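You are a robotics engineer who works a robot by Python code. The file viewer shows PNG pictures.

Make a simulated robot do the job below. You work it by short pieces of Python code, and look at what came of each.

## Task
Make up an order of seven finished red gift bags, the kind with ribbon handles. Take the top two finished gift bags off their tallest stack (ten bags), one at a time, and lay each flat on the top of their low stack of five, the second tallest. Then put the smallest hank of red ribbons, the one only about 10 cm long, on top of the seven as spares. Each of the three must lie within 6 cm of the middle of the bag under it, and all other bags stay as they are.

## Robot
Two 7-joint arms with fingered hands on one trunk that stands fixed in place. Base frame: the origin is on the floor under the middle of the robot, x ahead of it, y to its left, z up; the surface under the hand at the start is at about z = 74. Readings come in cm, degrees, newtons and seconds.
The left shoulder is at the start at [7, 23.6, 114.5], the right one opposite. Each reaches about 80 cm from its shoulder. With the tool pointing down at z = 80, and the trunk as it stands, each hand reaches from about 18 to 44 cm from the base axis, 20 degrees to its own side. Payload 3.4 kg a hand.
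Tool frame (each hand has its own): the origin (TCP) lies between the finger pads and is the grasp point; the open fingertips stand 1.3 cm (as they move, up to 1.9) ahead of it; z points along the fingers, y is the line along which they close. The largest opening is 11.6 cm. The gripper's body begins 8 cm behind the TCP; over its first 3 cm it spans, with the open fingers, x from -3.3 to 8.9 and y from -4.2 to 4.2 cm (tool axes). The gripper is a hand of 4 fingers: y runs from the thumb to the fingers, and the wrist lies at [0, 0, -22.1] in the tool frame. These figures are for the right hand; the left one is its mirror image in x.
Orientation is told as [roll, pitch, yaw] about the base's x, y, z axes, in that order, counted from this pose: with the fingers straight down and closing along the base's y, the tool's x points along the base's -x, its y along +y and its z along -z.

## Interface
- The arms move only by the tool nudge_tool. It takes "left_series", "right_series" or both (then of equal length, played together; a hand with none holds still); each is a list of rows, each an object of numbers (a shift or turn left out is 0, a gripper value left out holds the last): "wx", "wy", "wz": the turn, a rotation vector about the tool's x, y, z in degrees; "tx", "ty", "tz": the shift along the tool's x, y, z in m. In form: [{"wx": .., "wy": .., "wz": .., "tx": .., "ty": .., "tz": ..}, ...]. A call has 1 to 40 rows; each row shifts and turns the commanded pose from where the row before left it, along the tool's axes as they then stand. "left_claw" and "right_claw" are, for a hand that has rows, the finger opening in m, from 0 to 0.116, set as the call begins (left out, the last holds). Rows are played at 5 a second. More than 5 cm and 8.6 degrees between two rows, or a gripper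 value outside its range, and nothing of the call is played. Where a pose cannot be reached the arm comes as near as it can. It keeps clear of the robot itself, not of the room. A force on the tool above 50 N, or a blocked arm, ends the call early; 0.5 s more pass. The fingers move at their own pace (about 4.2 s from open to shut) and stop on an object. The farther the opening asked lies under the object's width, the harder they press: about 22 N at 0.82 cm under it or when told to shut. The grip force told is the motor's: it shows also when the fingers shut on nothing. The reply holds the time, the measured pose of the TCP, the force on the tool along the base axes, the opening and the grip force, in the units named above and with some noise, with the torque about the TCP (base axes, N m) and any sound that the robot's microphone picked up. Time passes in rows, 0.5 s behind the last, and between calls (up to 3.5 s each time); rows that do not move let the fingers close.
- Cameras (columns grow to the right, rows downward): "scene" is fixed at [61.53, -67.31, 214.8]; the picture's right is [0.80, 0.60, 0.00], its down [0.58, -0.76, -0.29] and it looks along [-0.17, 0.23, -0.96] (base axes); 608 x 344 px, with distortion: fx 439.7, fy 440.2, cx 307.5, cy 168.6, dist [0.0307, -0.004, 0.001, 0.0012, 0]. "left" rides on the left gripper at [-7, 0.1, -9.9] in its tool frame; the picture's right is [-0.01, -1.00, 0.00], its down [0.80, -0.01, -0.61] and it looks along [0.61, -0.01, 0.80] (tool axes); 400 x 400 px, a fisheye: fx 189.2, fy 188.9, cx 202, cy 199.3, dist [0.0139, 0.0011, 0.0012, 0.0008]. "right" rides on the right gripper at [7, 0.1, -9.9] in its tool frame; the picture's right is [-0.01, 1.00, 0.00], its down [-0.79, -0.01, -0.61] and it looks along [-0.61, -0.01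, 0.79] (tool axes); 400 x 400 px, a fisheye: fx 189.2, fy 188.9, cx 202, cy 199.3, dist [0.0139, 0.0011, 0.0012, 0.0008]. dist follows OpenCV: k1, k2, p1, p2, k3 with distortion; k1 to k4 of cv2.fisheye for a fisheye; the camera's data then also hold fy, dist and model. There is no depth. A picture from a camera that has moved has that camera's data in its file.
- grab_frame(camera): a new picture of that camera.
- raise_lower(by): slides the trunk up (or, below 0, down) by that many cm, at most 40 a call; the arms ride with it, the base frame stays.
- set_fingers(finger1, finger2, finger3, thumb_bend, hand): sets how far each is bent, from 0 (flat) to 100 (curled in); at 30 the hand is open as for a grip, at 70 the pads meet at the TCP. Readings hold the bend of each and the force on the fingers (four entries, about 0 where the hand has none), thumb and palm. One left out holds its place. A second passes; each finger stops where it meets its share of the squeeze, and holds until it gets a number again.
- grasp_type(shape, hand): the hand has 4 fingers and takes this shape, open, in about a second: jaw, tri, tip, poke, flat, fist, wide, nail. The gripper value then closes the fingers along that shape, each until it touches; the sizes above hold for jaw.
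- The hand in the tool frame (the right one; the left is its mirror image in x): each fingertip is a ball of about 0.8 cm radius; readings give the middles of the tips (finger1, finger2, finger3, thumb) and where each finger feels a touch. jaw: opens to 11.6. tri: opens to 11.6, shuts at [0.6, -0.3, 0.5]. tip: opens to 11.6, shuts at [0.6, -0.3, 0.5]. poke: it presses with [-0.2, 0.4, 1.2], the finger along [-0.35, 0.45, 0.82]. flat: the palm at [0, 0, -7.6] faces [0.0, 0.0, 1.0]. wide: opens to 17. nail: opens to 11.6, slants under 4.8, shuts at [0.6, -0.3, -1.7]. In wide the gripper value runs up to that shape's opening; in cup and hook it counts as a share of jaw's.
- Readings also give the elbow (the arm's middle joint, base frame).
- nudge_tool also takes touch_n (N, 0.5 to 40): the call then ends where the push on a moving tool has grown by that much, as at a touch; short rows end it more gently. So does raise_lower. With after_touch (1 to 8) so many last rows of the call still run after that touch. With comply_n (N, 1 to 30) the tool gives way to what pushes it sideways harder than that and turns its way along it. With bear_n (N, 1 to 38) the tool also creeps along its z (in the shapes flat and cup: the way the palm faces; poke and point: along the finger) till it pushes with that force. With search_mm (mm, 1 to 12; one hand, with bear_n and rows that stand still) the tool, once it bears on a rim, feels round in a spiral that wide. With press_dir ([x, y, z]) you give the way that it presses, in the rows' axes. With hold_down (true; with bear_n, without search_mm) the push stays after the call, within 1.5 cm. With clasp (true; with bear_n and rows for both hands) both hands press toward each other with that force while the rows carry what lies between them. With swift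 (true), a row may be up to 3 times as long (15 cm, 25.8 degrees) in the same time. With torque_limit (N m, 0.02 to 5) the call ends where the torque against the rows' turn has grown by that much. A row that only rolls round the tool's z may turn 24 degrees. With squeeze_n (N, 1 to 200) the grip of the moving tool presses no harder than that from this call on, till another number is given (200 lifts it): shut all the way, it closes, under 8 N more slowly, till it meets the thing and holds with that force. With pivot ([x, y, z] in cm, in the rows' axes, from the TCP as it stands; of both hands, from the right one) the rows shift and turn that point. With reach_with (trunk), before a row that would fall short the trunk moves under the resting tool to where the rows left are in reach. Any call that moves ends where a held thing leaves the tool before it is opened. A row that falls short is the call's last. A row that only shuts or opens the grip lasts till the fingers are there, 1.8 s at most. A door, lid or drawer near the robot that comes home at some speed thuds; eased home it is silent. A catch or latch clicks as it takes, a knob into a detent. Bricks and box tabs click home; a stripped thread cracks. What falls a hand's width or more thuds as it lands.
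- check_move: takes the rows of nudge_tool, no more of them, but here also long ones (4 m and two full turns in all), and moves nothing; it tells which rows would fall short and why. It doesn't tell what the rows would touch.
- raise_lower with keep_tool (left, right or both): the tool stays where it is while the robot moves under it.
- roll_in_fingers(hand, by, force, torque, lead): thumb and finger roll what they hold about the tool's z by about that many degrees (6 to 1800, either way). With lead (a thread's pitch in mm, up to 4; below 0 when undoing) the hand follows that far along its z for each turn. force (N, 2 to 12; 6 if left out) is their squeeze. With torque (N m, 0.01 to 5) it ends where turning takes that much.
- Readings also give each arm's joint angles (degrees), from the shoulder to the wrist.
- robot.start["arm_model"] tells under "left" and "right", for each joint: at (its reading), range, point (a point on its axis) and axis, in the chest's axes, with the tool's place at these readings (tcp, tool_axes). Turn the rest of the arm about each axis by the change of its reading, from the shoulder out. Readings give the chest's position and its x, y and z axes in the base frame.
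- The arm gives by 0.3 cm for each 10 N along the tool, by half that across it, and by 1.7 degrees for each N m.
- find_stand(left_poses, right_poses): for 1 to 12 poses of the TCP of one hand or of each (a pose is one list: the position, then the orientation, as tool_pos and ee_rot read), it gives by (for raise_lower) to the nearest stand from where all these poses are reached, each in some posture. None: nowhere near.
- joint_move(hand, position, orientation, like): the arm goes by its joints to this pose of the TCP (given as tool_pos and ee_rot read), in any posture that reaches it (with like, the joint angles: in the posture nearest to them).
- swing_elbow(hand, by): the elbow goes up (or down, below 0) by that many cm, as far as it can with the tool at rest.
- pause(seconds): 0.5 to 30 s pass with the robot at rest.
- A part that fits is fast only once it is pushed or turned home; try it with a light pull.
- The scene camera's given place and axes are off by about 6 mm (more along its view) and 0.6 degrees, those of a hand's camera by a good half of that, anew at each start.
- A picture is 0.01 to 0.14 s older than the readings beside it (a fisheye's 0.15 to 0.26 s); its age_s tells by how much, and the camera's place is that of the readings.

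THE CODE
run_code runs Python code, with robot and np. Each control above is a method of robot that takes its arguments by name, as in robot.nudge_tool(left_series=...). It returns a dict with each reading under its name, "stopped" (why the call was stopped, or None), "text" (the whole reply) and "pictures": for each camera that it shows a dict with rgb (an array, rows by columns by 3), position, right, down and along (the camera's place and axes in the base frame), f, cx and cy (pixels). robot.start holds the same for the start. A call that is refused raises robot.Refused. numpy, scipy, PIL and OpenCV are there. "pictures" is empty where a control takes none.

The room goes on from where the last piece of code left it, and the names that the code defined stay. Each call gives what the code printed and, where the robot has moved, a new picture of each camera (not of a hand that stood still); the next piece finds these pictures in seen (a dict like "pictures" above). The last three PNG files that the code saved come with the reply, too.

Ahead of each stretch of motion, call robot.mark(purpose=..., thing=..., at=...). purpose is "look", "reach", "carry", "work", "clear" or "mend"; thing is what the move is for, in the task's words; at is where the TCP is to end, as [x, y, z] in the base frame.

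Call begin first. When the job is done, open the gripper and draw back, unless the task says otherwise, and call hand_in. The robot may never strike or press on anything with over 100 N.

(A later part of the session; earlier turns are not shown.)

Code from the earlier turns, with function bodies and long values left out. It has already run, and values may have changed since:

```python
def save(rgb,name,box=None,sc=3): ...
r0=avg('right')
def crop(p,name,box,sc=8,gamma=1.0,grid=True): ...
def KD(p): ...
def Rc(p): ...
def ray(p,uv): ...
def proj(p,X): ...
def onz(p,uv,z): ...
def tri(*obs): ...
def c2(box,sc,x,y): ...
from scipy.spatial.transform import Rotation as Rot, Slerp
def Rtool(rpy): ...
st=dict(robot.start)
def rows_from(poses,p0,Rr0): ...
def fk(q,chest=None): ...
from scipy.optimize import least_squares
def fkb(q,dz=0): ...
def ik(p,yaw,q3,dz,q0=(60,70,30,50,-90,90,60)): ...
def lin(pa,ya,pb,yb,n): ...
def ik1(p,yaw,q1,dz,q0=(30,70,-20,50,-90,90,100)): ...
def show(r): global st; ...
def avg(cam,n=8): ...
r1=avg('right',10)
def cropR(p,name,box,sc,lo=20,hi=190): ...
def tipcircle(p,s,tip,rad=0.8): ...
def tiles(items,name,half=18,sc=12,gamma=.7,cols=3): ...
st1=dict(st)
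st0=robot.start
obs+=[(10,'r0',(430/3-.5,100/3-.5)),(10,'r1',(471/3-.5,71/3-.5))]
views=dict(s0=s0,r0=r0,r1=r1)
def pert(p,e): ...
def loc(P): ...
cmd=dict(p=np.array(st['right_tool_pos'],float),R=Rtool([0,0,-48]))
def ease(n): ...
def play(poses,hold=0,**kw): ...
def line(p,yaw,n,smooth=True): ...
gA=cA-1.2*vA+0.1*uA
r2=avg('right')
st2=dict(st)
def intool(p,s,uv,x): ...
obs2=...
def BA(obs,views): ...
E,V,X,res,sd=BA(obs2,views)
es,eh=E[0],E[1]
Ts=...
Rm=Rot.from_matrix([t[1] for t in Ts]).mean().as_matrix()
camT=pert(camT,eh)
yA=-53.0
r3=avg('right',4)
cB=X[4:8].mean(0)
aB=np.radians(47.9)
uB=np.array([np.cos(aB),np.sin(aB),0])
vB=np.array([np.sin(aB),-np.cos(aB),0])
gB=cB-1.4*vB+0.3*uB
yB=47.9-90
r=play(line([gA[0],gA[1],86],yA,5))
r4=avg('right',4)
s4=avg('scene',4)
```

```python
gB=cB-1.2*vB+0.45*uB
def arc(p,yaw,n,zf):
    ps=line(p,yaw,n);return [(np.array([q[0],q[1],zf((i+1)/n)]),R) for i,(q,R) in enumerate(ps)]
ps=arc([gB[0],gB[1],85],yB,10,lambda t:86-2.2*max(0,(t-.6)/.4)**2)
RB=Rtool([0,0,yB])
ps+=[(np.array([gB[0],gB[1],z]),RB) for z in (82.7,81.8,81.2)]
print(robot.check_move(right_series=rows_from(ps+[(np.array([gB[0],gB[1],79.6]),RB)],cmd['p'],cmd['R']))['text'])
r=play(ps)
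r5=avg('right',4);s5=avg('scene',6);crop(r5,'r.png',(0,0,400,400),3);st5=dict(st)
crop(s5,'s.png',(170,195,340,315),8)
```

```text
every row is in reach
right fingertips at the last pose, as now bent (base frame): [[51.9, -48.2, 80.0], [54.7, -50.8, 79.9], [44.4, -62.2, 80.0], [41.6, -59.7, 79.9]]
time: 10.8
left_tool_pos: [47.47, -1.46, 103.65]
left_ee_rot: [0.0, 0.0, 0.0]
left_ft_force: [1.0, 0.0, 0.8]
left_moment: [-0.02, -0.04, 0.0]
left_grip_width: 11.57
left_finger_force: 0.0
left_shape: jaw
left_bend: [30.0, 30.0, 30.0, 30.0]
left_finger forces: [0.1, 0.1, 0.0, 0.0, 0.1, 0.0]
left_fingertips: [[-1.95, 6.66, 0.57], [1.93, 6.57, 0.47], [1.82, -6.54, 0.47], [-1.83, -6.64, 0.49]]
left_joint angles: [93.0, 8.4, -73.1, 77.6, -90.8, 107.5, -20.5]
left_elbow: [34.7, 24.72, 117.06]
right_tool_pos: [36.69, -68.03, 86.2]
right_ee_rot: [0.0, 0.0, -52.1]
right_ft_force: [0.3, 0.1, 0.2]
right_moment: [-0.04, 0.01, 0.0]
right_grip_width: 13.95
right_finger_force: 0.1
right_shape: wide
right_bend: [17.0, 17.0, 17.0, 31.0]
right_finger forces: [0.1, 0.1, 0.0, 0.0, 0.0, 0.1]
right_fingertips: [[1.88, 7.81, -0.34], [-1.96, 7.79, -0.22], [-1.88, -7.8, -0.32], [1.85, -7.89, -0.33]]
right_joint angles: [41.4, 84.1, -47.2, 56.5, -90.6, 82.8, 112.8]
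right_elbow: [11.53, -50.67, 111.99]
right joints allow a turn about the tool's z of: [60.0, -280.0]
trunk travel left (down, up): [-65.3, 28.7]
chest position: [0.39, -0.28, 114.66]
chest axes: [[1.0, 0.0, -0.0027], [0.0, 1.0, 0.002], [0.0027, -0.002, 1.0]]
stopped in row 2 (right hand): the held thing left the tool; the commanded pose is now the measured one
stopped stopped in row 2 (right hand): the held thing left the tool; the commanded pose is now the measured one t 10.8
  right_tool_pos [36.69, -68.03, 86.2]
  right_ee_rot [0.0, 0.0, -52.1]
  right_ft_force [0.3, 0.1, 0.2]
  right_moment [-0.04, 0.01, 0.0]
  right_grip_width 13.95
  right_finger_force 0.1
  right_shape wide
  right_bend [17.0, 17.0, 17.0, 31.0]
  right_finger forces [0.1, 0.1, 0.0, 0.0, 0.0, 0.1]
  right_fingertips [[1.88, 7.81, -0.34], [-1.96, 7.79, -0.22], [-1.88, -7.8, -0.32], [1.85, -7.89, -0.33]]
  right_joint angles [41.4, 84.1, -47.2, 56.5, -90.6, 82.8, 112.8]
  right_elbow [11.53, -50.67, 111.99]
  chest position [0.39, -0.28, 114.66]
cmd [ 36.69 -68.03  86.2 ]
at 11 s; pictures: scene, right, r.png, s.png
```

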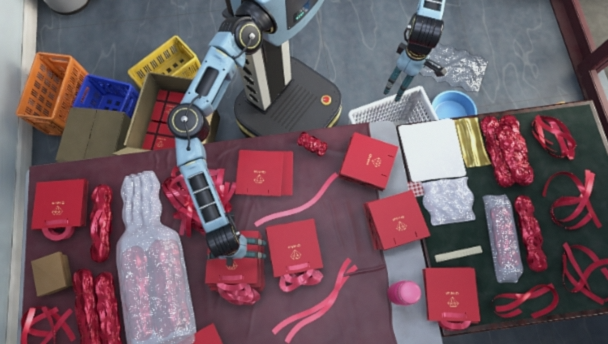

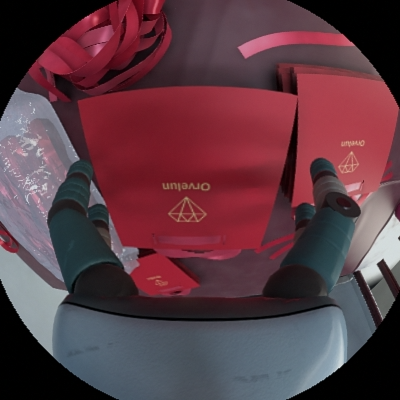

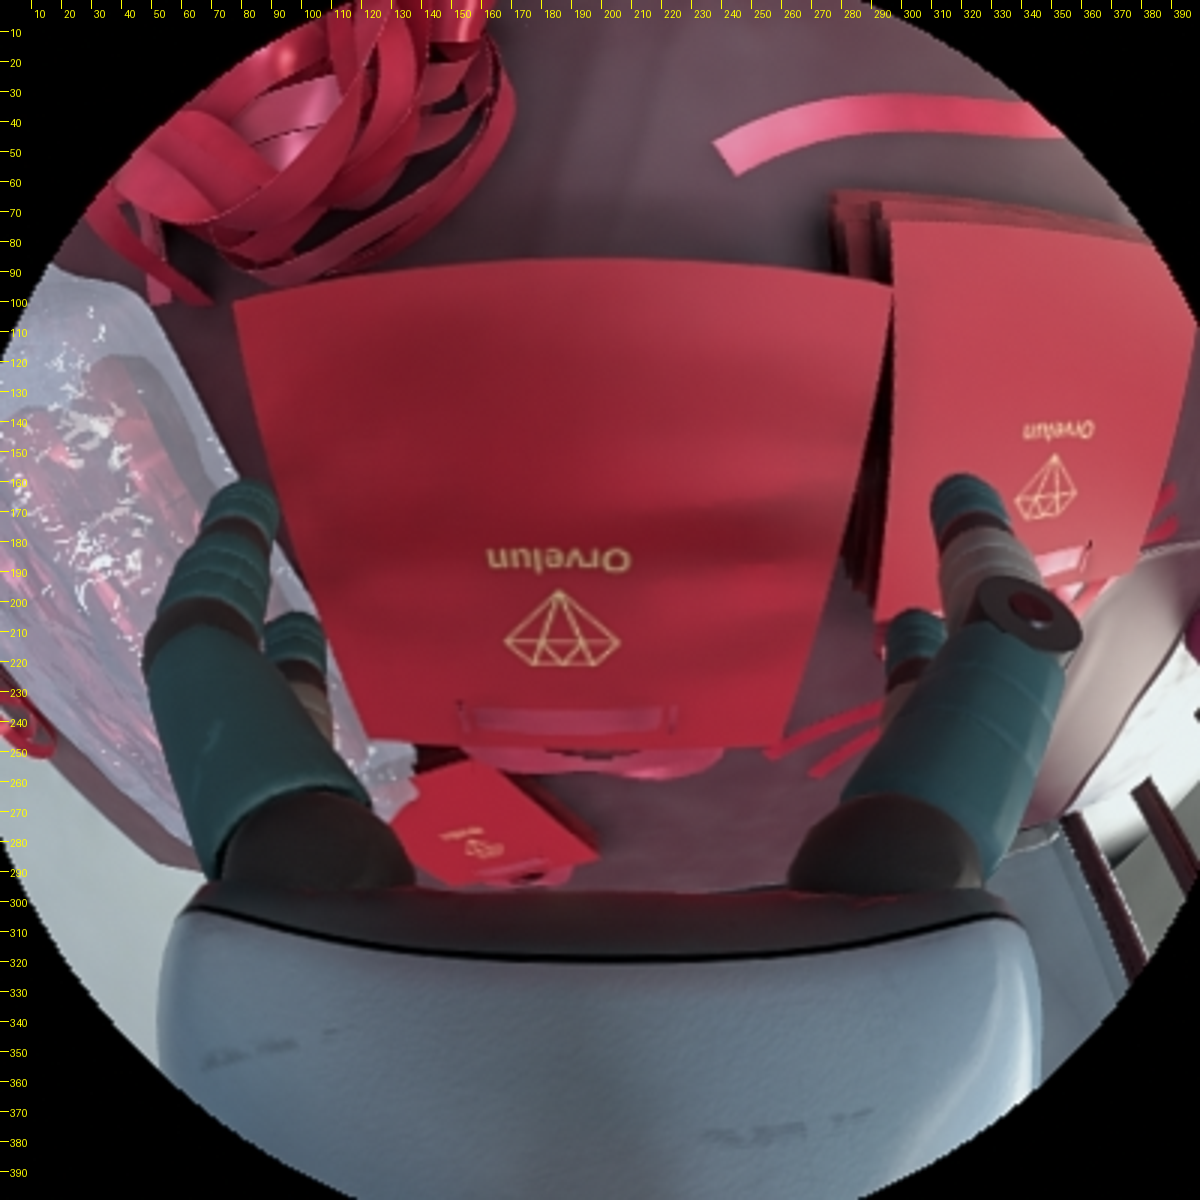

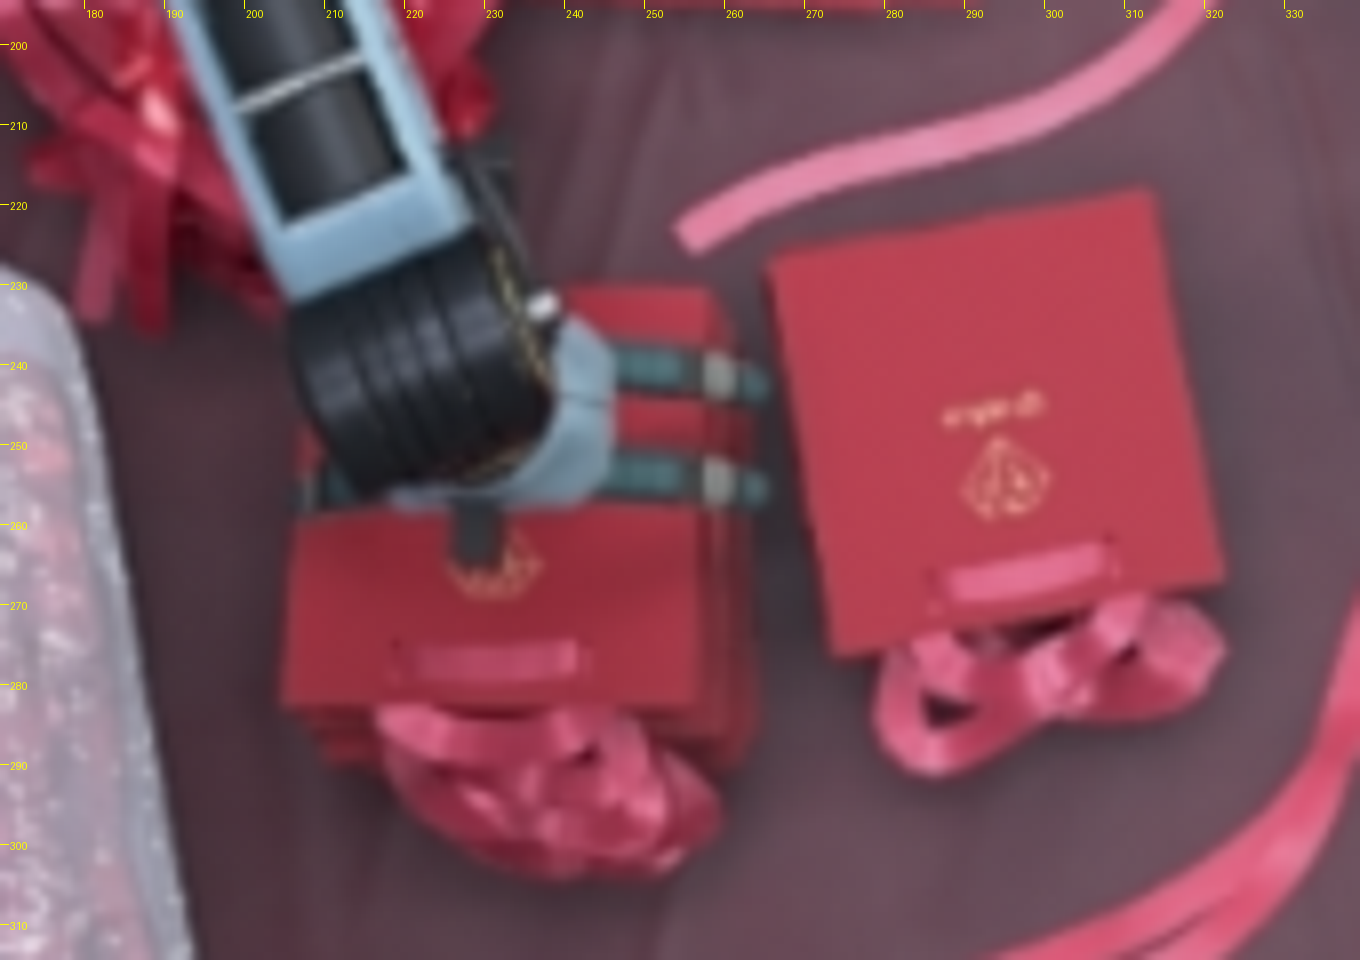

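```python
q=pert(r5,eh)
uvs=[(77.5,99.7),(297,95.3),(260.5,247.5),(121.5,245),(296.8,73.2)]
tiles([(r5,uv,[uv]) for uv in uvs],'b.png',half=10,sc=14,gamma=1,cols=5)
C=np.array([onz(q,uv,83.94) for uv in uvs[:4]]);print(C,C.mean(0),[round(np.linalg.norm(C[i]-C[(i+1)%4]),2) for i in range(4)],np.degrees(np.arctan2(*(C[1]+C[2]-C[0]-C[3])[1::-1])))
print(onz(q,uvs[4],79.53),X[4])
qs_=pert(s5,es)
for uv,i in [((710,287),1),((697,708),2),((278,705),3)]: print(onz(qs_,c2((170,195),8,*uv),83.94),X[i])
# second bag's near corners, seen while the first was lifted
q=pert(r4,eh);print(loc(onz(q,(99.7,95.8),83.06)),loc(onz(q,(200,85.2),83.06)),loc(onz(q,(308,96.5),83.06)))
```

```text
[[ 26.33 -68.3   83.94]
 [ 38.17 -59.37  83.94]
 [ 47.46 -71.31  83.94]
 [ 35.33 -80.38  83.94]] [ 36.82 -69.84  83.94] [np.float64(14.83), np.float64(15.12), np.float64(15.15), np.float64(15.06)] 36.898523122818375
[ 38.66 -56.8   79.53] [ 38.34 -57.08  79.52]
[ 37.9  -59.52  83.94] [ 38.15 -60.02  83.9 ]
[ 47.04 -71.56  83.94] [ 47.26 -72.06  83.95]
[ 34.96 -80.51  83.94] [ 35.33 -81.01  83.97]
[-7.03 -7.63 83.06] [ 0.02 -7.66 83.06] [ 7.63 -7.61 83.06]
at 11 s; pictures: b.png
```

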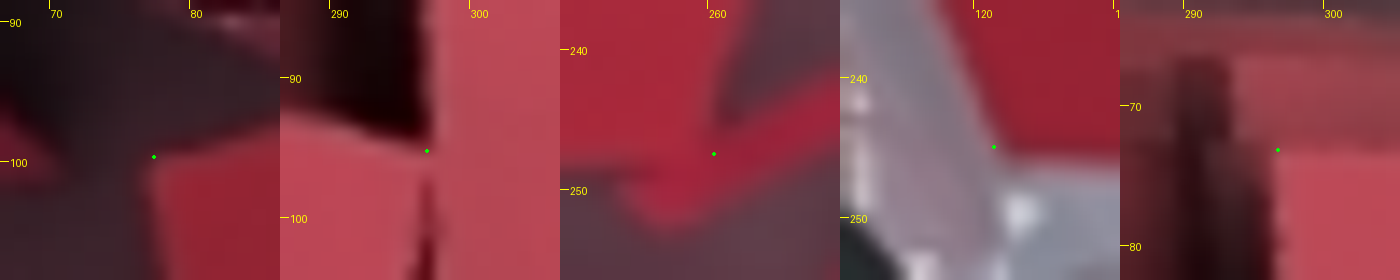

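```python
def pnp(uvs,w=14.92,h=15.09):
    M=np.array([[h/2,-w/2],[h/2,w/2],[-h/2,w/2],[-h/2,-w/2]])
    def f(x):
        a=np.radians(x[3]);R=np.array([[np.cos(a),-np.sin(a)],[np.sin(a),np.cos(a)]])
        return np.concatenate([proj(camT,np.r_[R@m+x[:2],x[2]])-uv for m,uv in zip(M,uvs) if uv is not None])
    r=least_squares(f,[-1,0,1,0]);return r.x,r.fun
print('r2',pnp([o[2] for o in obs2[-7:-3]]))
print('r3',pnp([(71.3,110.2),(330.5,108),(274,268.3),(130,269.5)]))
x5,f5=pnp([(76.9,100.0),(297,95.3),(260.0,247.6),(122.2,245.5)]);print('r5',x5,f5)
for s in (st1,st2,st5): print(fkb(s['right_joint angles'])[0],s['right_tool_pos'])
print(fkb([39.0, 82.5, -48.6, 52.1, -88.8, 78.8, 110.2])[0])
```

```text
r2 (array([-1.38, -0.11,  1.4 , -0.62]), array([-0.38,  0.43,  0.59,  0.21, -0.2 , -0.79, -0.09, -0.46]))
r3 (array([-1.59, -0.01, -0.18, -0.03]), array([-1.05,  1.19,  0.93,  1.08,  1.49, -1.71, -1.26, -2.57]))
r5 [-1.26 -1.23  2.27  0.67] [-0.06  0.36  0.5  -0.22 -0.64 -0.27  0.15 -0.11]
[ 35.45 -60.87  90.03] [35.69, -61.18, 89.96]
[ 35.75 -69.01  85.4 ] [35.87, -69.38, 85.3]
[ 36.62 -67.76  86.14] [36.69, -68.03, 86.2]
[ 35.72 -68.92  83.39]
at 11 s; pictures: none, as the robot has not moved
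```

```python
Rn=Rtool([0,0,-52.1]);cmd['R']=Rn
g1=cmd['p']+Rn@np.array([0,-1.15,3.07]);print(g1)
robot.mark(purpose='mend',thing='first finished gift bag',at=[float(x) for x in g1])
ps=line([g1[0],g1[1],85.5],-52.8,4)
ps+=[(np.array([g1[0],g1[1],z]),ps[-1][1]) for z in (84.7,83.9,83.4,g1[2])]
r=play(ps,right_claw=0.160)
ra=avg('right',4)
if not r['stopped'] and r['right_ft_force'][2]<2.5:
    r=play([],hold=3,right_claw=0.0,squeeze_n=3.5)
rb=avg('right',4);crop(ra,'r0.png',(0,0,400,400),2);crop(rb,'r.png',(0,0,400,400),3)
```

```text
[ 35.78 -68.74  83.13]
stopped None t 12.8
  right_tool_pos [35.81, -68.78, 82.99]
  right_ee_rot [-0.1, 0.2, -52.7]
  right_ft_force [0.1, -0.1, -0.8]
  right_moment [-0.01, -0.01, -0.01]
  right_grip_width 16.23
  right_finger_force 0.0
  right_shape wide
  right_bend [4.0, 4.0, 4.0, 12.0]
  right_finger forces [0.0, 0.0, 0.0, 0.0, 0.0, 0.1]
  right_fingertips [[1.91, 8.88, -0.86], [-2.0, 8.81, -0.92], [-1.83, -8.86, -0.83], [1.92, -8.82, -0.86]]
  right_joint angles [38.0, 83.0, -48.7, 53.7, -88.2, 78.3, 111.0]
  right_elbow [11.77, -50.35, 111.68]
  chest position [0.37, -0.3, 114.66]
cmd [ 35.78 -68.74  83.13]
stopped None t 14.2
  right_tool_pos [35.81, -68.77, 83.02]
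  right_ee_rot [-0.2, 0.1, -52.7]
  right_ft_force [0.2, 0.2, 1.2]
  right_mean force [-0.05, -0.03, 0.69]
  right_moment [-0.01, 0.05, 0.01]
  right_grip_width 14.63
  right_finger_force 3.6
  right_shape wide
  right_bend [12.0, 12.0, 13.0, 31.0]
  right_finger forces [1.3, 1.3, 1.5, 0.0, 1.6, 0.0]
  right_fingertips [[1.94, 8.32, -0.6], [-1.87, 8.25, -0.57], [-1.93, -8.26, -0.54], [1.87, -8.09, -0.38]]
  right_touch [[1.91, 7.39, -0.81], [-1.87, 7.36, -0.83], [-1.94, -7.29, -0.76], [1.91, -7.24, -0.79]]
  right_joint angles [38.1, 83.0, -48.7, 53.8, -88.4, 78.4, 111.1]
  right_elbow [11.77, -50.35, 111.68]
  chest position [0.37, -0.28, 114.66]
cmd [ 35.78 -68.74  83.13]
at 14 s; pictures: scene, right, r0.png, r.png
```

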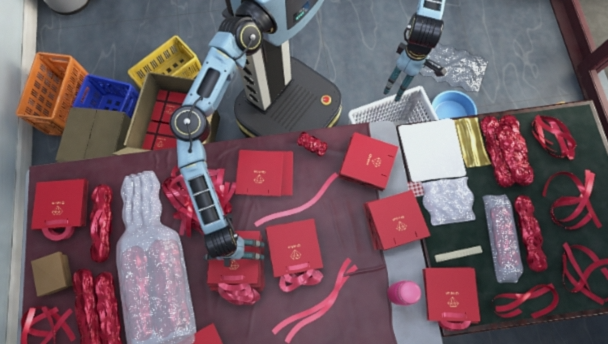

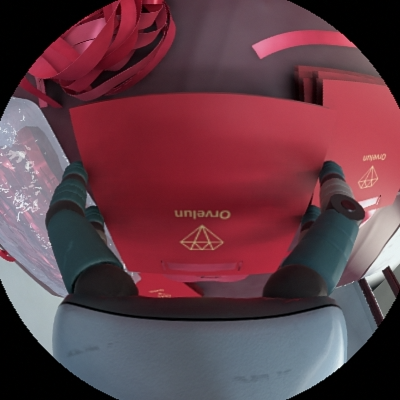

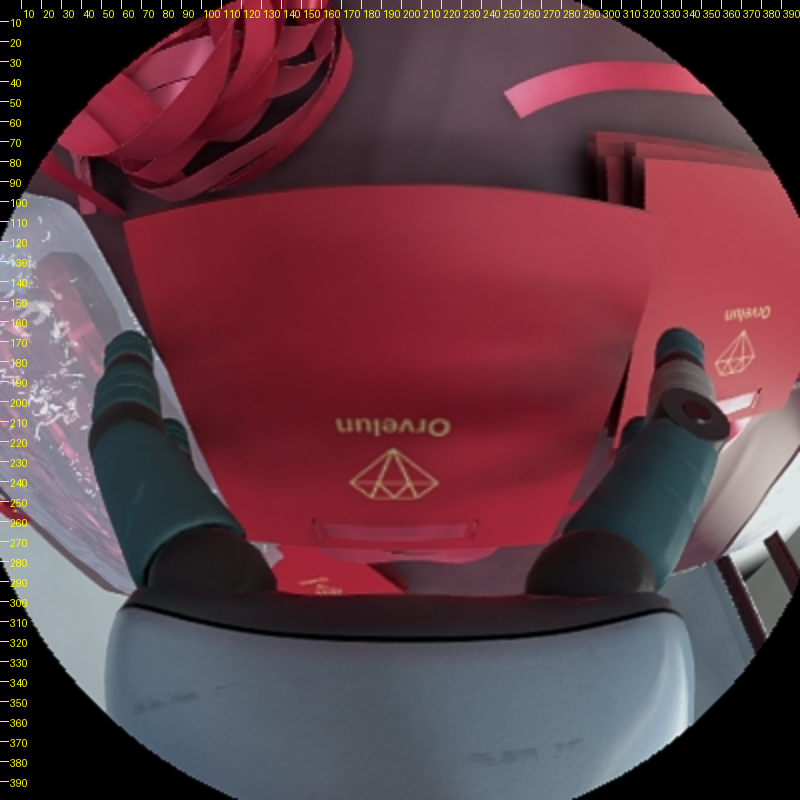

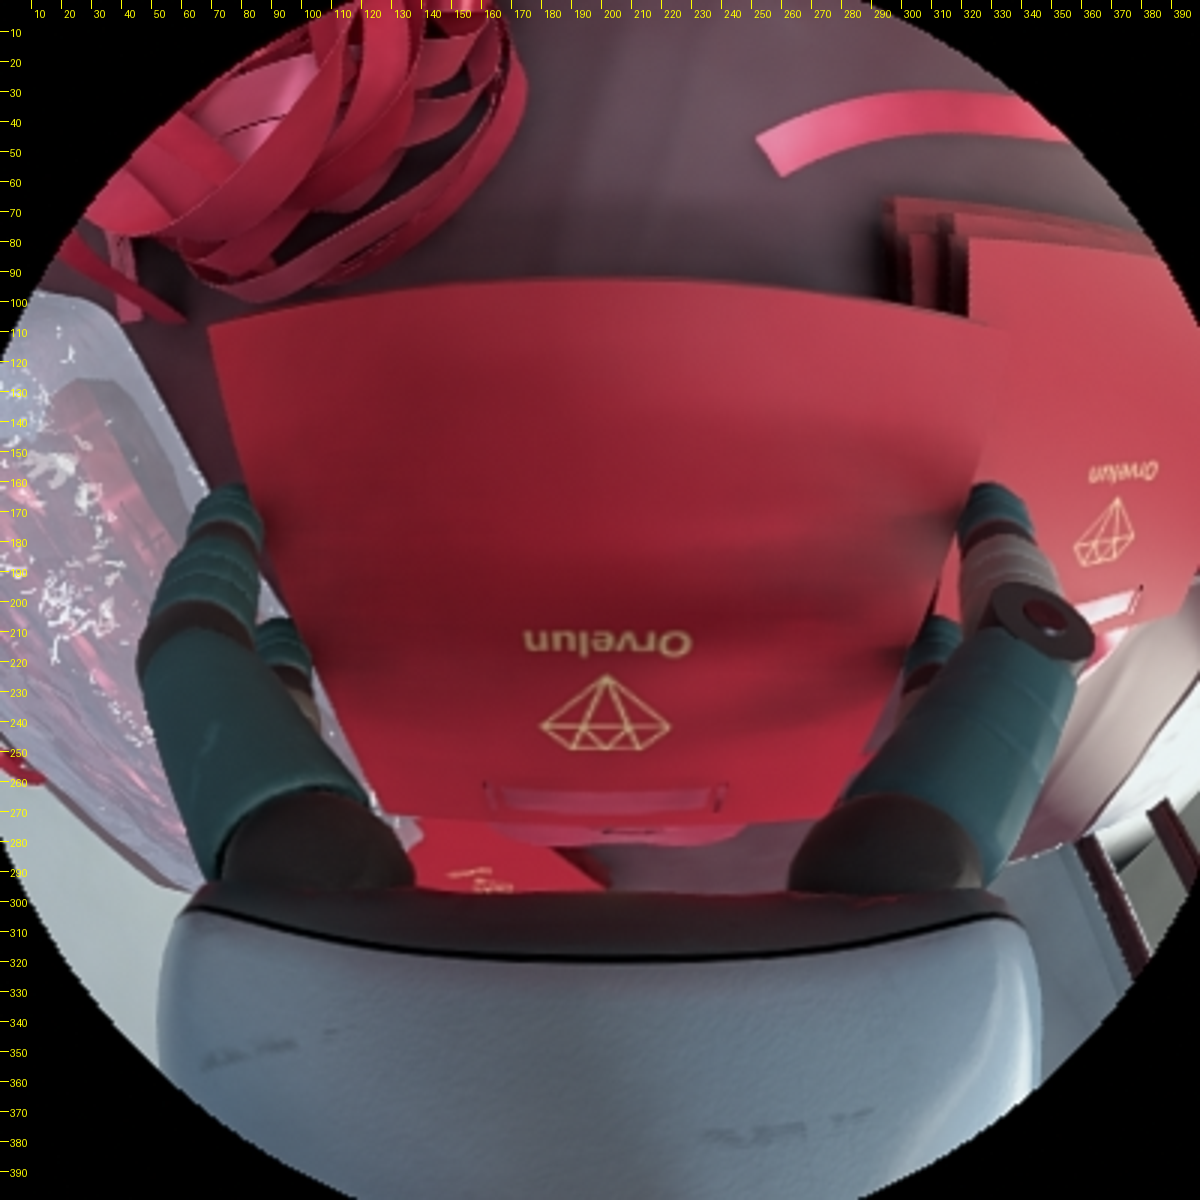

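```python
robot.mark(purpose='carry',thing='first finished gift bag',at=[float(gB[0]),float(gB[1]),79.7])
r=play(line([g1[0],g1[1],85.2],-52.8,5))
rb=avg('right',4);crop(rb,'r.png',(0,0,400,400),2)
g=robot.grab_frame(camera='right');print(g['text'])
```

```text
time: 15.4
left_tool_pos: [47.46, -1.48, 103.66]
left_ee_rot: [0.0, 0.0, 0.0]
left_ft_force: [-0.5, 0.5, 0.1]
left_moment: [0.02, 0.01, 0.01]
left_grip_width: 11.57
left_finger_force: 0.1
left_shape: jaw
left_bend: [30.0, 30.0, 30.0, 30.0]
left_finger forces: [0.0, 0.1, 0.1, 0.0, 0.1, 0.1]
left_fingertips: [[-1.95, 6.66, 0.57], [1.93, 6.57, 0.47], [1.82, -6.54, 0.47], [-1.83, -6.64, 0.49]]
left_joint angles: [93.0, 8.4, -73.1, 77.5, -90.8, 107.5, -20.5]
left_elbow: [34.7, 24.72, 117.06]
right_tool_pos: [35.94, -68.9, 85.03]
right_ee_rot: [0.0, 0.1, -52.7]
right_ft_force: [0.2, 0.1, -0.6]
right_moment: [0.0, -0.01, -0.02]
right_grip_width: 12.91
right_finger_force: 0.0
right_shape: wide
right_bend: [22.0, 22.0, 22.0, 29.0]
right_finger forces: [0.0, 0.1, 0.1, 0.0, 0.0, 0.0]
right_fingertips: [[1.9, 7.36, 0.0], [-1.93, 7.39, 0.03], [-1.88, -7.29, 0.17], [1.92, -7.26, 0.05]]
right_joint angles: [39.4, 84.5, -47.8, 55.2, -88.8, 80.7, 111.5]
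right_elbow: [11.75, -50.79, 112.23]
right joints allow a turn about the tool's z of: [60.0, -280.0]
trunk travel left (down, up): [-65.3, 28.7]
chest position: [0.37, -0.3, 114.66]
chest axes: [[1.0, 0.0, -0.0025], [0.0, 1.0, 0.0022], [0.0025, -0.0022, 1.0]]
stopped in row 5 (right hand): the held thing left the tool; the commanded pose is now the measured one
stopped stopped in row 5 (right hand): the held thing left the tool; the commanded pose is now the measured one t 15.4
  right_tool_pos [35.94, -68.9, 85.03]
  right_ee_rot [0.0, 0.1, -52.7]
  right_ft_force [0.2, 0.1, -0.6]
  right_moment [0.0, -0.01, -0.02]
  right_grip_width 12.91
  right_finger_force 0.0
  right_shape wide
  right_bend [22.0, 22.0, 22.0, 29.0]
  right_finger forces [0.0, 0.1, 0.1, 0.0, 0.0, 0.0]
  right_fingertips [[1.9, 7.36, 0.0], [-1.93, 7.39, 0.03], [-1.88, -7.29, 0.17], [1.92, -7.26, 0.05]]
  right_joint angles [39.4, 84.5, -47.8, 55.2, -88.8, 80.7, 111.5]
  right_elbow [11.75, -50.79, 112.23]
  chest position [0.37, -0.3, 114.66]
cmd [ 35.94 -68.9   85.03]
taken
at 16 s; pictures: scene, right, r.png
```

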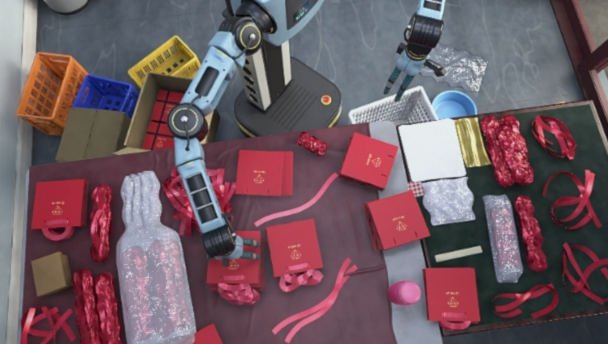

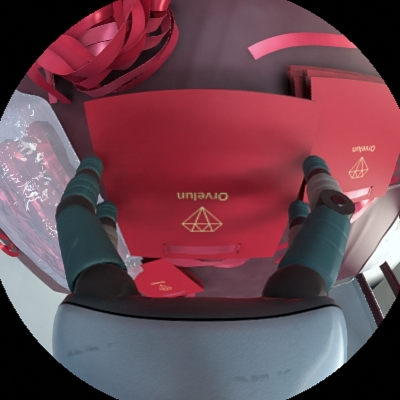

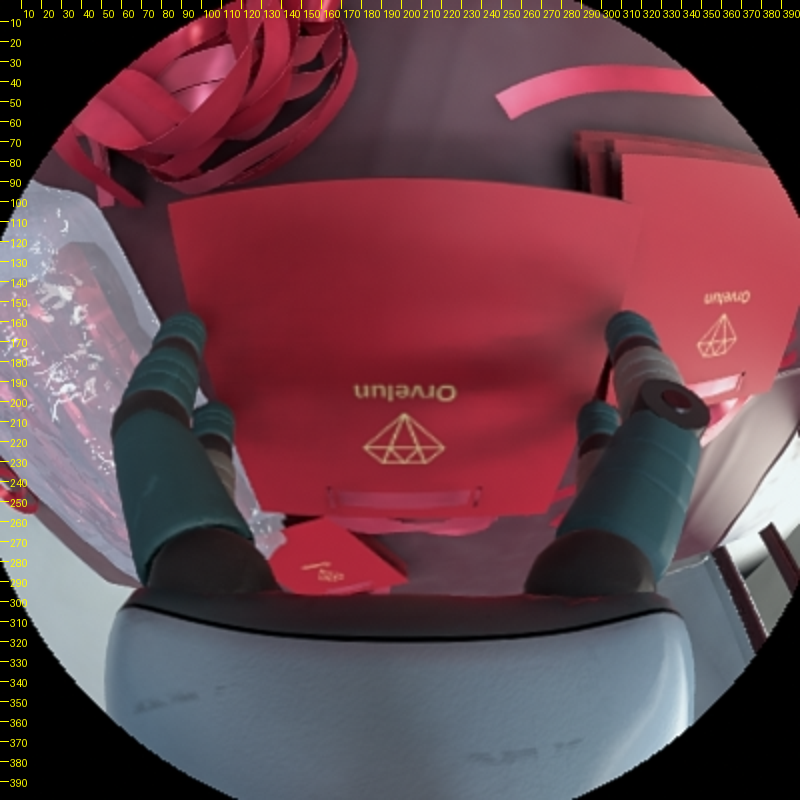

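```python
r6=avg('right',8);s6=avg('scene',8)
uvs=[(83.5,102),(319,102),(272,256.5),(130,255.5)]
tiles([(r6,uv,[uv]) for uv in uvs],'b.png',half=10,sc=14,gamma=1,cols=4)
print(pnp(uvs))
print('before grip',pnp([(61.3,110.5),None,None,(121,269.5)]), 'grip',pnp([(68.7,108.3),(335.5,110),None,(127.5,271)]))
crop(s6,'s.png',(180,210,290,315),10)
```

```text
(array([-1.41, -0.04,  1.23,  0.53]), array([-1.  ,  0.41,  0.87,  0.67, -0.29, -1.37,  0.36, -0.91]))
before grip (array([-1.56, -0.44, -0.72,  1.62]), array([-0., -0.,  0.,  0.])) grip (array([-1.47,  0.05, -0.5 ,  0.49]), array([-0.53,  1.03,  0.97,  0.06, -0.04, -2.41]))
at 16 s; pictures: b.png, s.png
```

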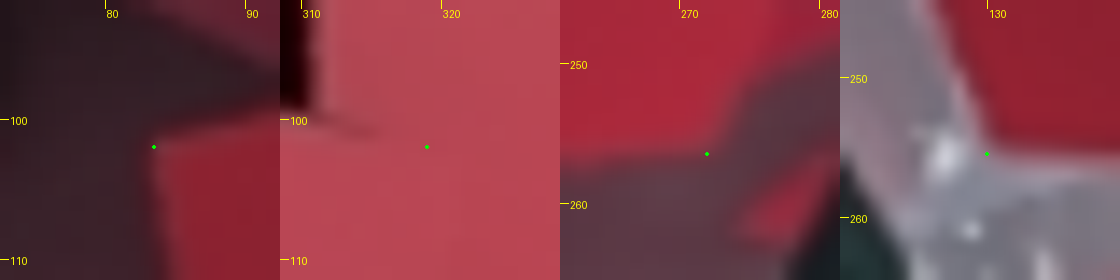

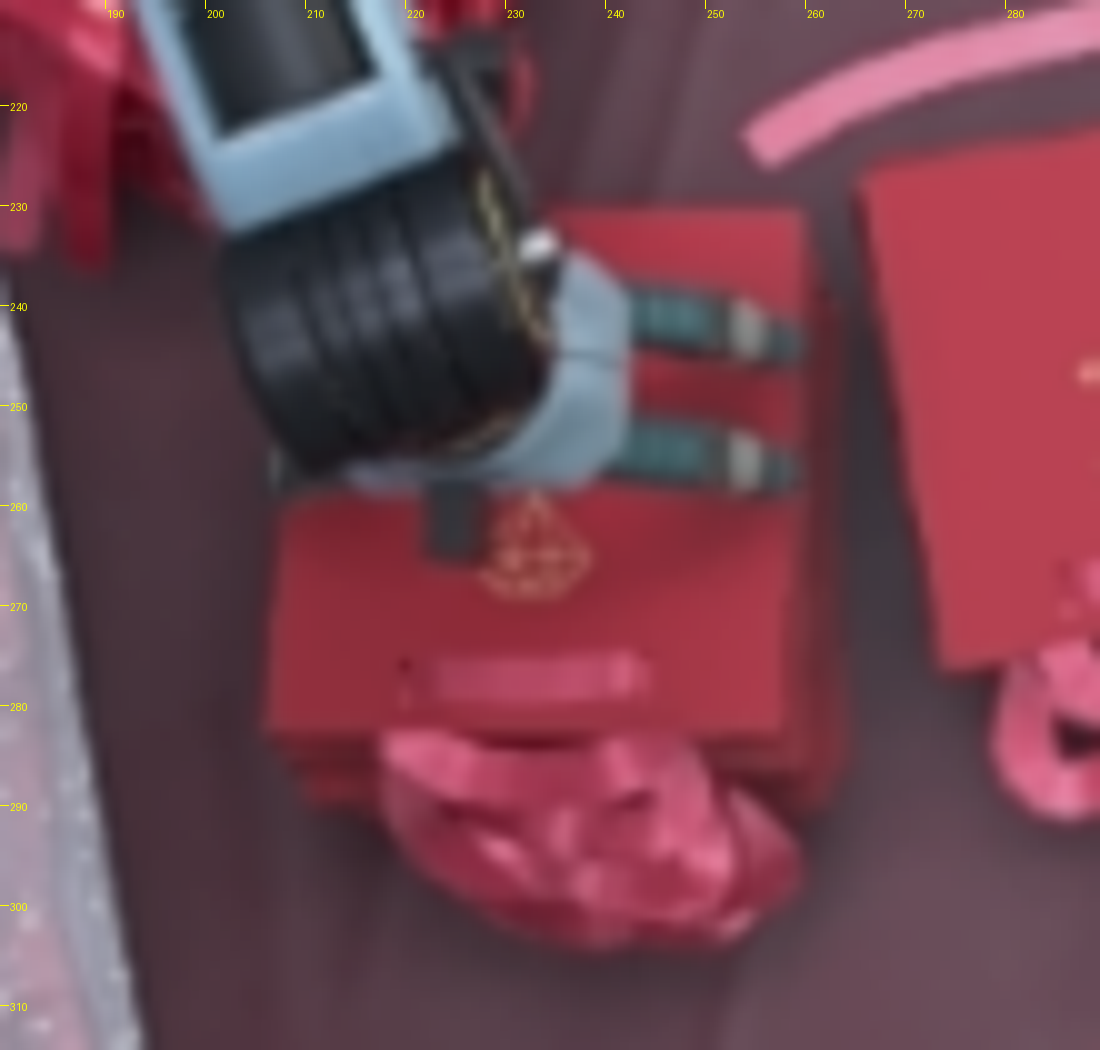

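```python
cmd['R']=Rtool([0,0,-52.8])
g1=cmd['p']+np.array([0,0,-1.85]);print(g1)
robot.mark(purpose='mend',thing='first finished gift bag',at=[float(x) for x in g1])
Rn=Rtool([0,0,-53.0])
z0=cmd['p'][2]
ps=[(np.array([g1[0],g1[1],z0-d]),Rn) for d in (0,0.05,0.25,0.7,1.3,1.7,1.85)]
r=play(ps,right_claw=0.158,squeeze_n=9)
ra=avg('right',4)
if not r['stopped'] and r['right_ft_force'][2]<2.5 and r['right_grip_width']>15.3:
    ps=[(g1+[0,0,d],Rn) for d in (0,0,0.05,0.15,0.25,0.35)]
    r=play(ps,hold=2,right_claw=0.0,squeeze_n=9)
rb=avg('right',4);crop(ra,'r0.png',(0,0,400,400),2);crop(rb,'r.png',(0,0,400,400),3)
```

```text
[ 35.94 -68.9   83.18]
stopped None t 17.6
  right_tool_pos [35.86, -68.71, 83.27]
  right_ee_rot [0.1, 0.1, -52.5]
  right_ft_force [-0.6, 0.8, 0.3]
  right_moment [0.03, -0.02, 0.01]
  right_grip_width 15.79
  right_finger_force 0.1
  right_shape wide
  right_bend [7.0, 6.0, 7.0, 19.0]
  right_finger forces [0.1, 0.0, 0.0, 0.0, 0.0, 0.0]
  right_fingertips [[1.88, 8.71, -0.84], [-1.95, 8.66, -0.83], [-1.94, -8.67, -0.81], [1.95, -8.74, -0.93]]
  right_joint angles [37.9, 83.2, -48.5, 54.0, -88.2, 78.4, 111.1]
  right_elbow [11.71, -50.72, 111.51]
  chest position [0.38, -0.3, 114.66]
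cmd [ 35.94 -68.9   83.18]
stopped None t 19.9
  right_tool_pos [35.85, -68.66, 83.52]
  right_ee_rot [0.1, 0.1, -52.5]
  right_ft_force [0.4, 0.3, 0.6]
  right_mean force [0.21, 0.05, 0.28]
  right_moment [0.01, 0.01, 0.01]
  right_grip_width 13.95
  right_finger_force 9.0
  right_shape wide
  right_bend [22.0, 22.0, 20.0, 32.0]
  right_finger forces [2.6, 2.4, 4.0, 0.0, 0.9, 0.1]
  right_fingertips [[1.94, 7.32, -0.07], [-1.89, 7.23, -0.14], [-1.86, -7.45, -0.1], [1.9, -7.55, -0.12]]
  right_touch [[1.91, 6.63, -0.54], [-1.78, 6.61, -0.53], [-1.85, -6.7, -0.57], [1.73, -6.73, -0.46]]
  right_joint angles [38.2, 83.5, -48.3, 54.2, -88.4, 78.9, 111.2]
  right_elbow [11.64, -50.83, 111.74]
  chest position [0.38, -0.3, 114.66]
cmd [ 35.94 -68.9   83.53]
at 20 s; pictures: scene, right, r0.png, r.png
```

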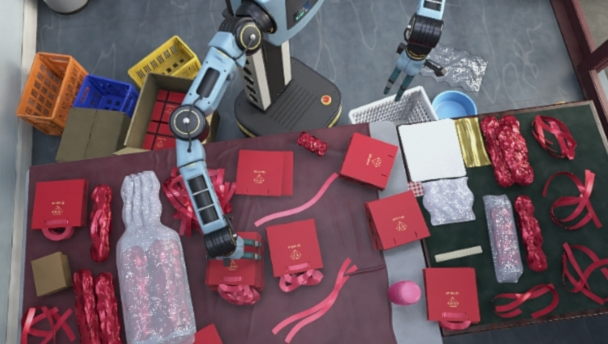

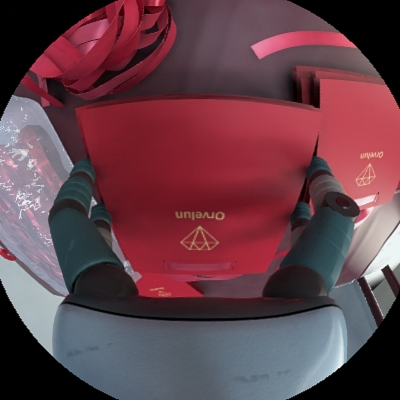

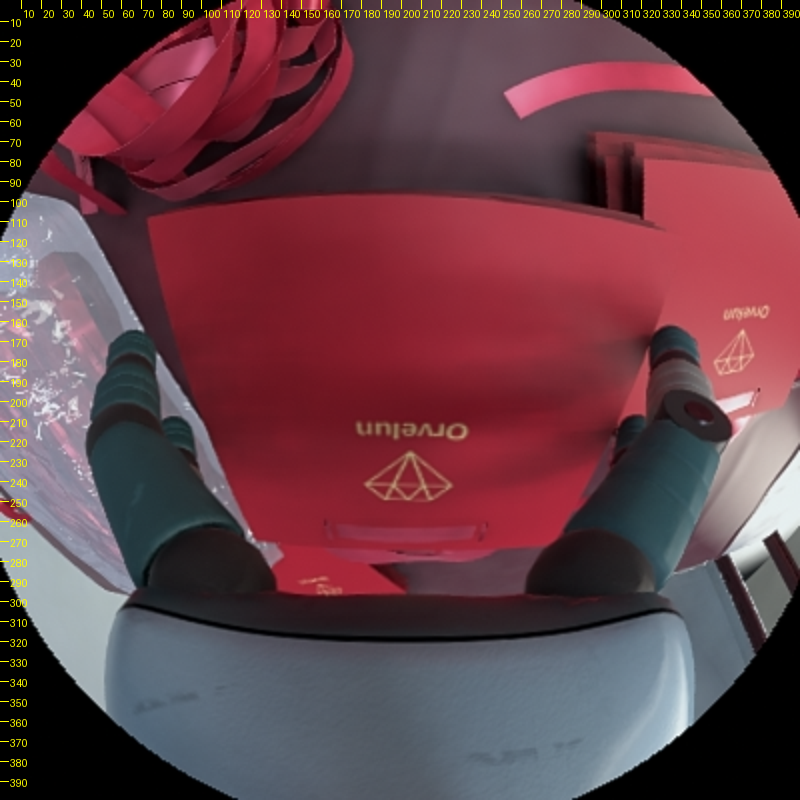

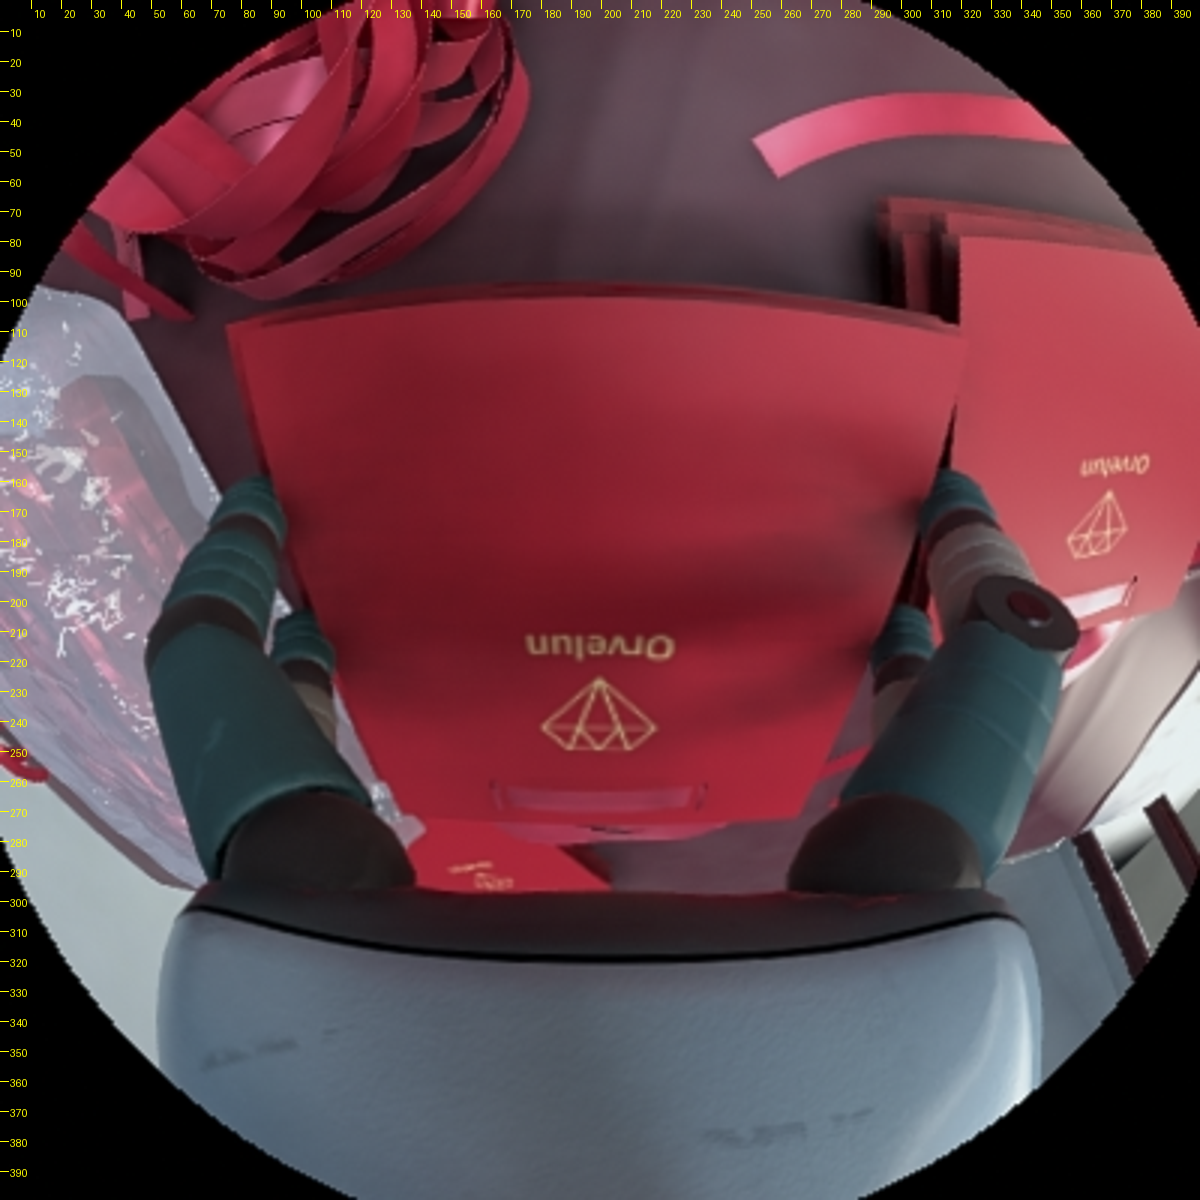

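```python
robot.mark(purpose='carry',thing='first finished gift bag',at=[float(gB[0]),float(gB[1]),80.2])
r=play(line([g1[0],g1[1],84.9],-53,6))
rb=avg('right',4);crop(rb,'r.png',(0,0,400,400),3)
```

```text
stopped None t 21.5
  right_tool_pos [35.95, -68.81, 84.88]
  right_ee_rot [-0.1, 0.1, -52.7]
  right_ft_force [0.2, 0.5, -0.8]
  right_moment [0.0, -0.01, 0.0]
  right_grip_width 14.03
  right_finger_force 8.9
  right_shape wide
  right_bend [23.0, 24.0, 23.0, 33.0]
  right_finger forces [2.4, 2.3, 4.2, 0.0, 0.6, 0.1]
  right_fingertips [[1.91, 7.26, -0.06], [-1.81, 7.13, -0.05], [-1.91, -7.33, -0.04], [1.87, -7.37, -0.09]]
  right_touch [[1.88, 6.42, -0.69], [-1.81, 6.39, -0.65], [-1.9, -6.47, -0.63], [1.79, -6.35, -0.58]]
  right_joint angles [39.4, 84.1, -47.6, 54.7, -89.1, 80.8, 111.3]
  right_elbow [11.64, -50.48, 112.26]
  chest position [0.37, -0.3, 114.66]
cmd [ 35.94 -68.9   84.9 ]
at 22 s; pictures: scene, right, r.png
```

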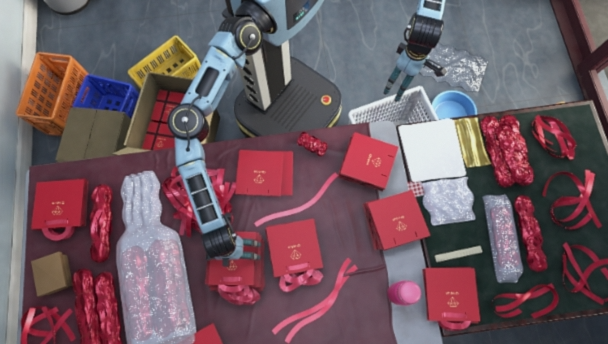

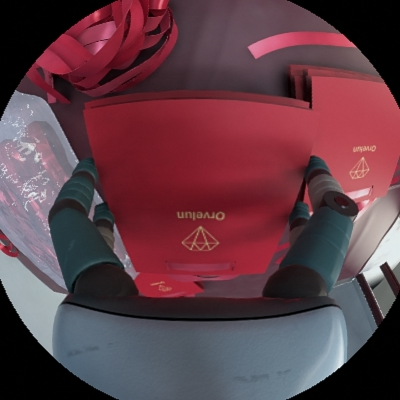

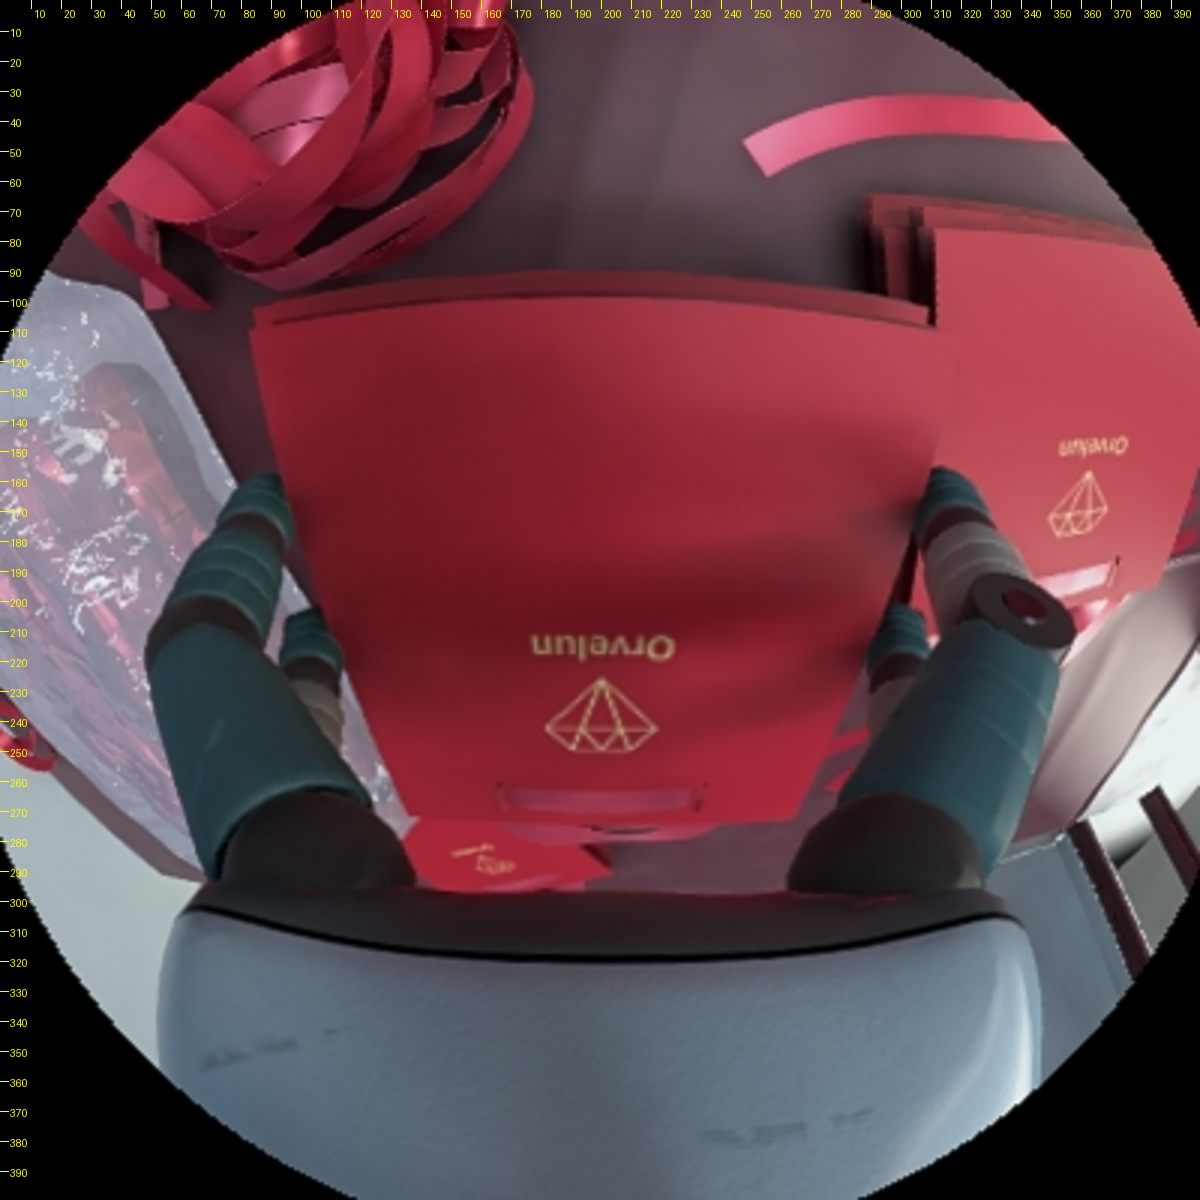

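```python
gB=cB-1.55*vB+0.35*uB
ps=arc([gB[0],gB[1],85],yB,11,lambda t:84.9+0.6*np.sin(np.pi*min(t/.8,1))-1.3*max(0,(t-.75)/.25)**2)
ps+=[(np.array([gB[0],gB[1],z]),RB) for z in (82.6,81.8,81.3,81.1)]
ck=robot.check_move(right_series=rows_from(ps+[(np.array([gB[0],gB[1],79.8]),RB)],cmd['p'],cmd['R']))['text'];print(ck)
if ck.startswith('every'):
    r=play(ps)
    r7=avg('right',4);s7=avg('scene',6);crop(r7,'r.png',(0,0,400,400),3);st7=dict(st)
    crop(s7,'s.png',(170,195,340,315),8)
```

```text
every row is in reach
right fingertips at the last pose, as now bent (base frame): [[51.4, -48.4, 79.8], [54.2, -51.0, 79.8], [44.5, -61.8, 79.9], [41.6, -59.3, 79.9]]
time: 22.7
left_tool_pos: [47.47, -1.48, 103.65]
left_ee_rot: [0.0, 0.0, 0.0]
left_ft_force: [0.2, -0.9, -0.2]
left_moment: [-0.01, -0.02, 0.0]
left_grip_width: 11.57
left_finger_force: 0.1
left_shape: jaw
left_bend: [30.0, 30.0, 30.0, 30.0]
left_finger forces: [0.0, 0.0, 0.1, 0.1, 0.0, 0.0]
left_fingertips: [[-1.95, 6.66, 0.57], [1.93, 6.57, 0.47], [1.82, -6.54, 0.47], [-1.83, -6.64, 0.49]]
left_joint angles: [93.0, 8.4, -73.1, 77.5, -90.8, 107.5, -20.5]
left_elbow: [34.7, 24.72, 117.06]
right_tool_pos: [38.41, -65.9, 85.27]
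right_ee_rot: [-0.1, 0.2, -50.7]
right_ft_force: [0.2, 0.3, 0.4]
right_moment: [0.0, 0.03, 0.0]
right_grip_width: 10.09
right_finger_force: 0.2
right_shape: wide
right_bend: [37.0, 36.0, 36.0, 35.0]
right_finger forces: [0.0, 0.0, 0.0, 0.0, 0.0, 0.0]
right_fingertips: [[1.88, 5.59, 0.5], [-1.91, 5.67, 0.49], [-1.94, -5.76, 0.58], [1.88, -6.03, 0.39]]
right_joint angles: [41.3, 82.8, -46.9, 60.0, -92.2, 82.7, 115.9]
right_elbow: [11.78, -50.43, 111.8]
right joints allow a turn about the tool's z of: [50.0, -280.0]
trunk travel left (down, up): [-65.3, 28.7]
chest position: [0.4, -0.29, 114.66]
chest axes: [[1.0, 0.0, -0.0027], [0.0, 1.0, 0.0021], [0.0027, -0.0021, 1.0]]
stopped in row 4 (right hand): the held thing left the tool; the commanded pose is now the measured one
stopped stopped in row 4 (right hand): the held thing left the tool; the commanded pose is now the measured one t 22.7
  right_tool_pos [38.41, -65.9, 85.27]
  right_ee_rot [-0.1, 0.2, -50.7]
  right_ft_force [0.2, 0.3, 0.4]
  right_moment [0.0, 0.03, 0.0]
  right_grip_width 10.09
  right_finger_force 0.2
  right_shape wide
  right_bend [37.0, 36.0, 36.0, 35.0]
  right_finger forces [0.0, 0.0, 0.0, 0.0, 0.0, 0.0]
  right_fingertips [[1.88, 5.59, 0.5], [-1.91, 5.67, 0.49], [-1.94, -5.76, 0.58], [1.88, -6.03, 0.39]]
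  right_joint angles [41.3, 82.8, -46.9, 60.0, -92.2, 82.7, 115.9]
  right_elbow [11.78, -50.43, 111.8]
  chest position [0.4, -0.29, 114.66]
cmd [ 38.41 -65.9   85.27]
at 26 s; pictures: scene, right, r.png, s.png
```

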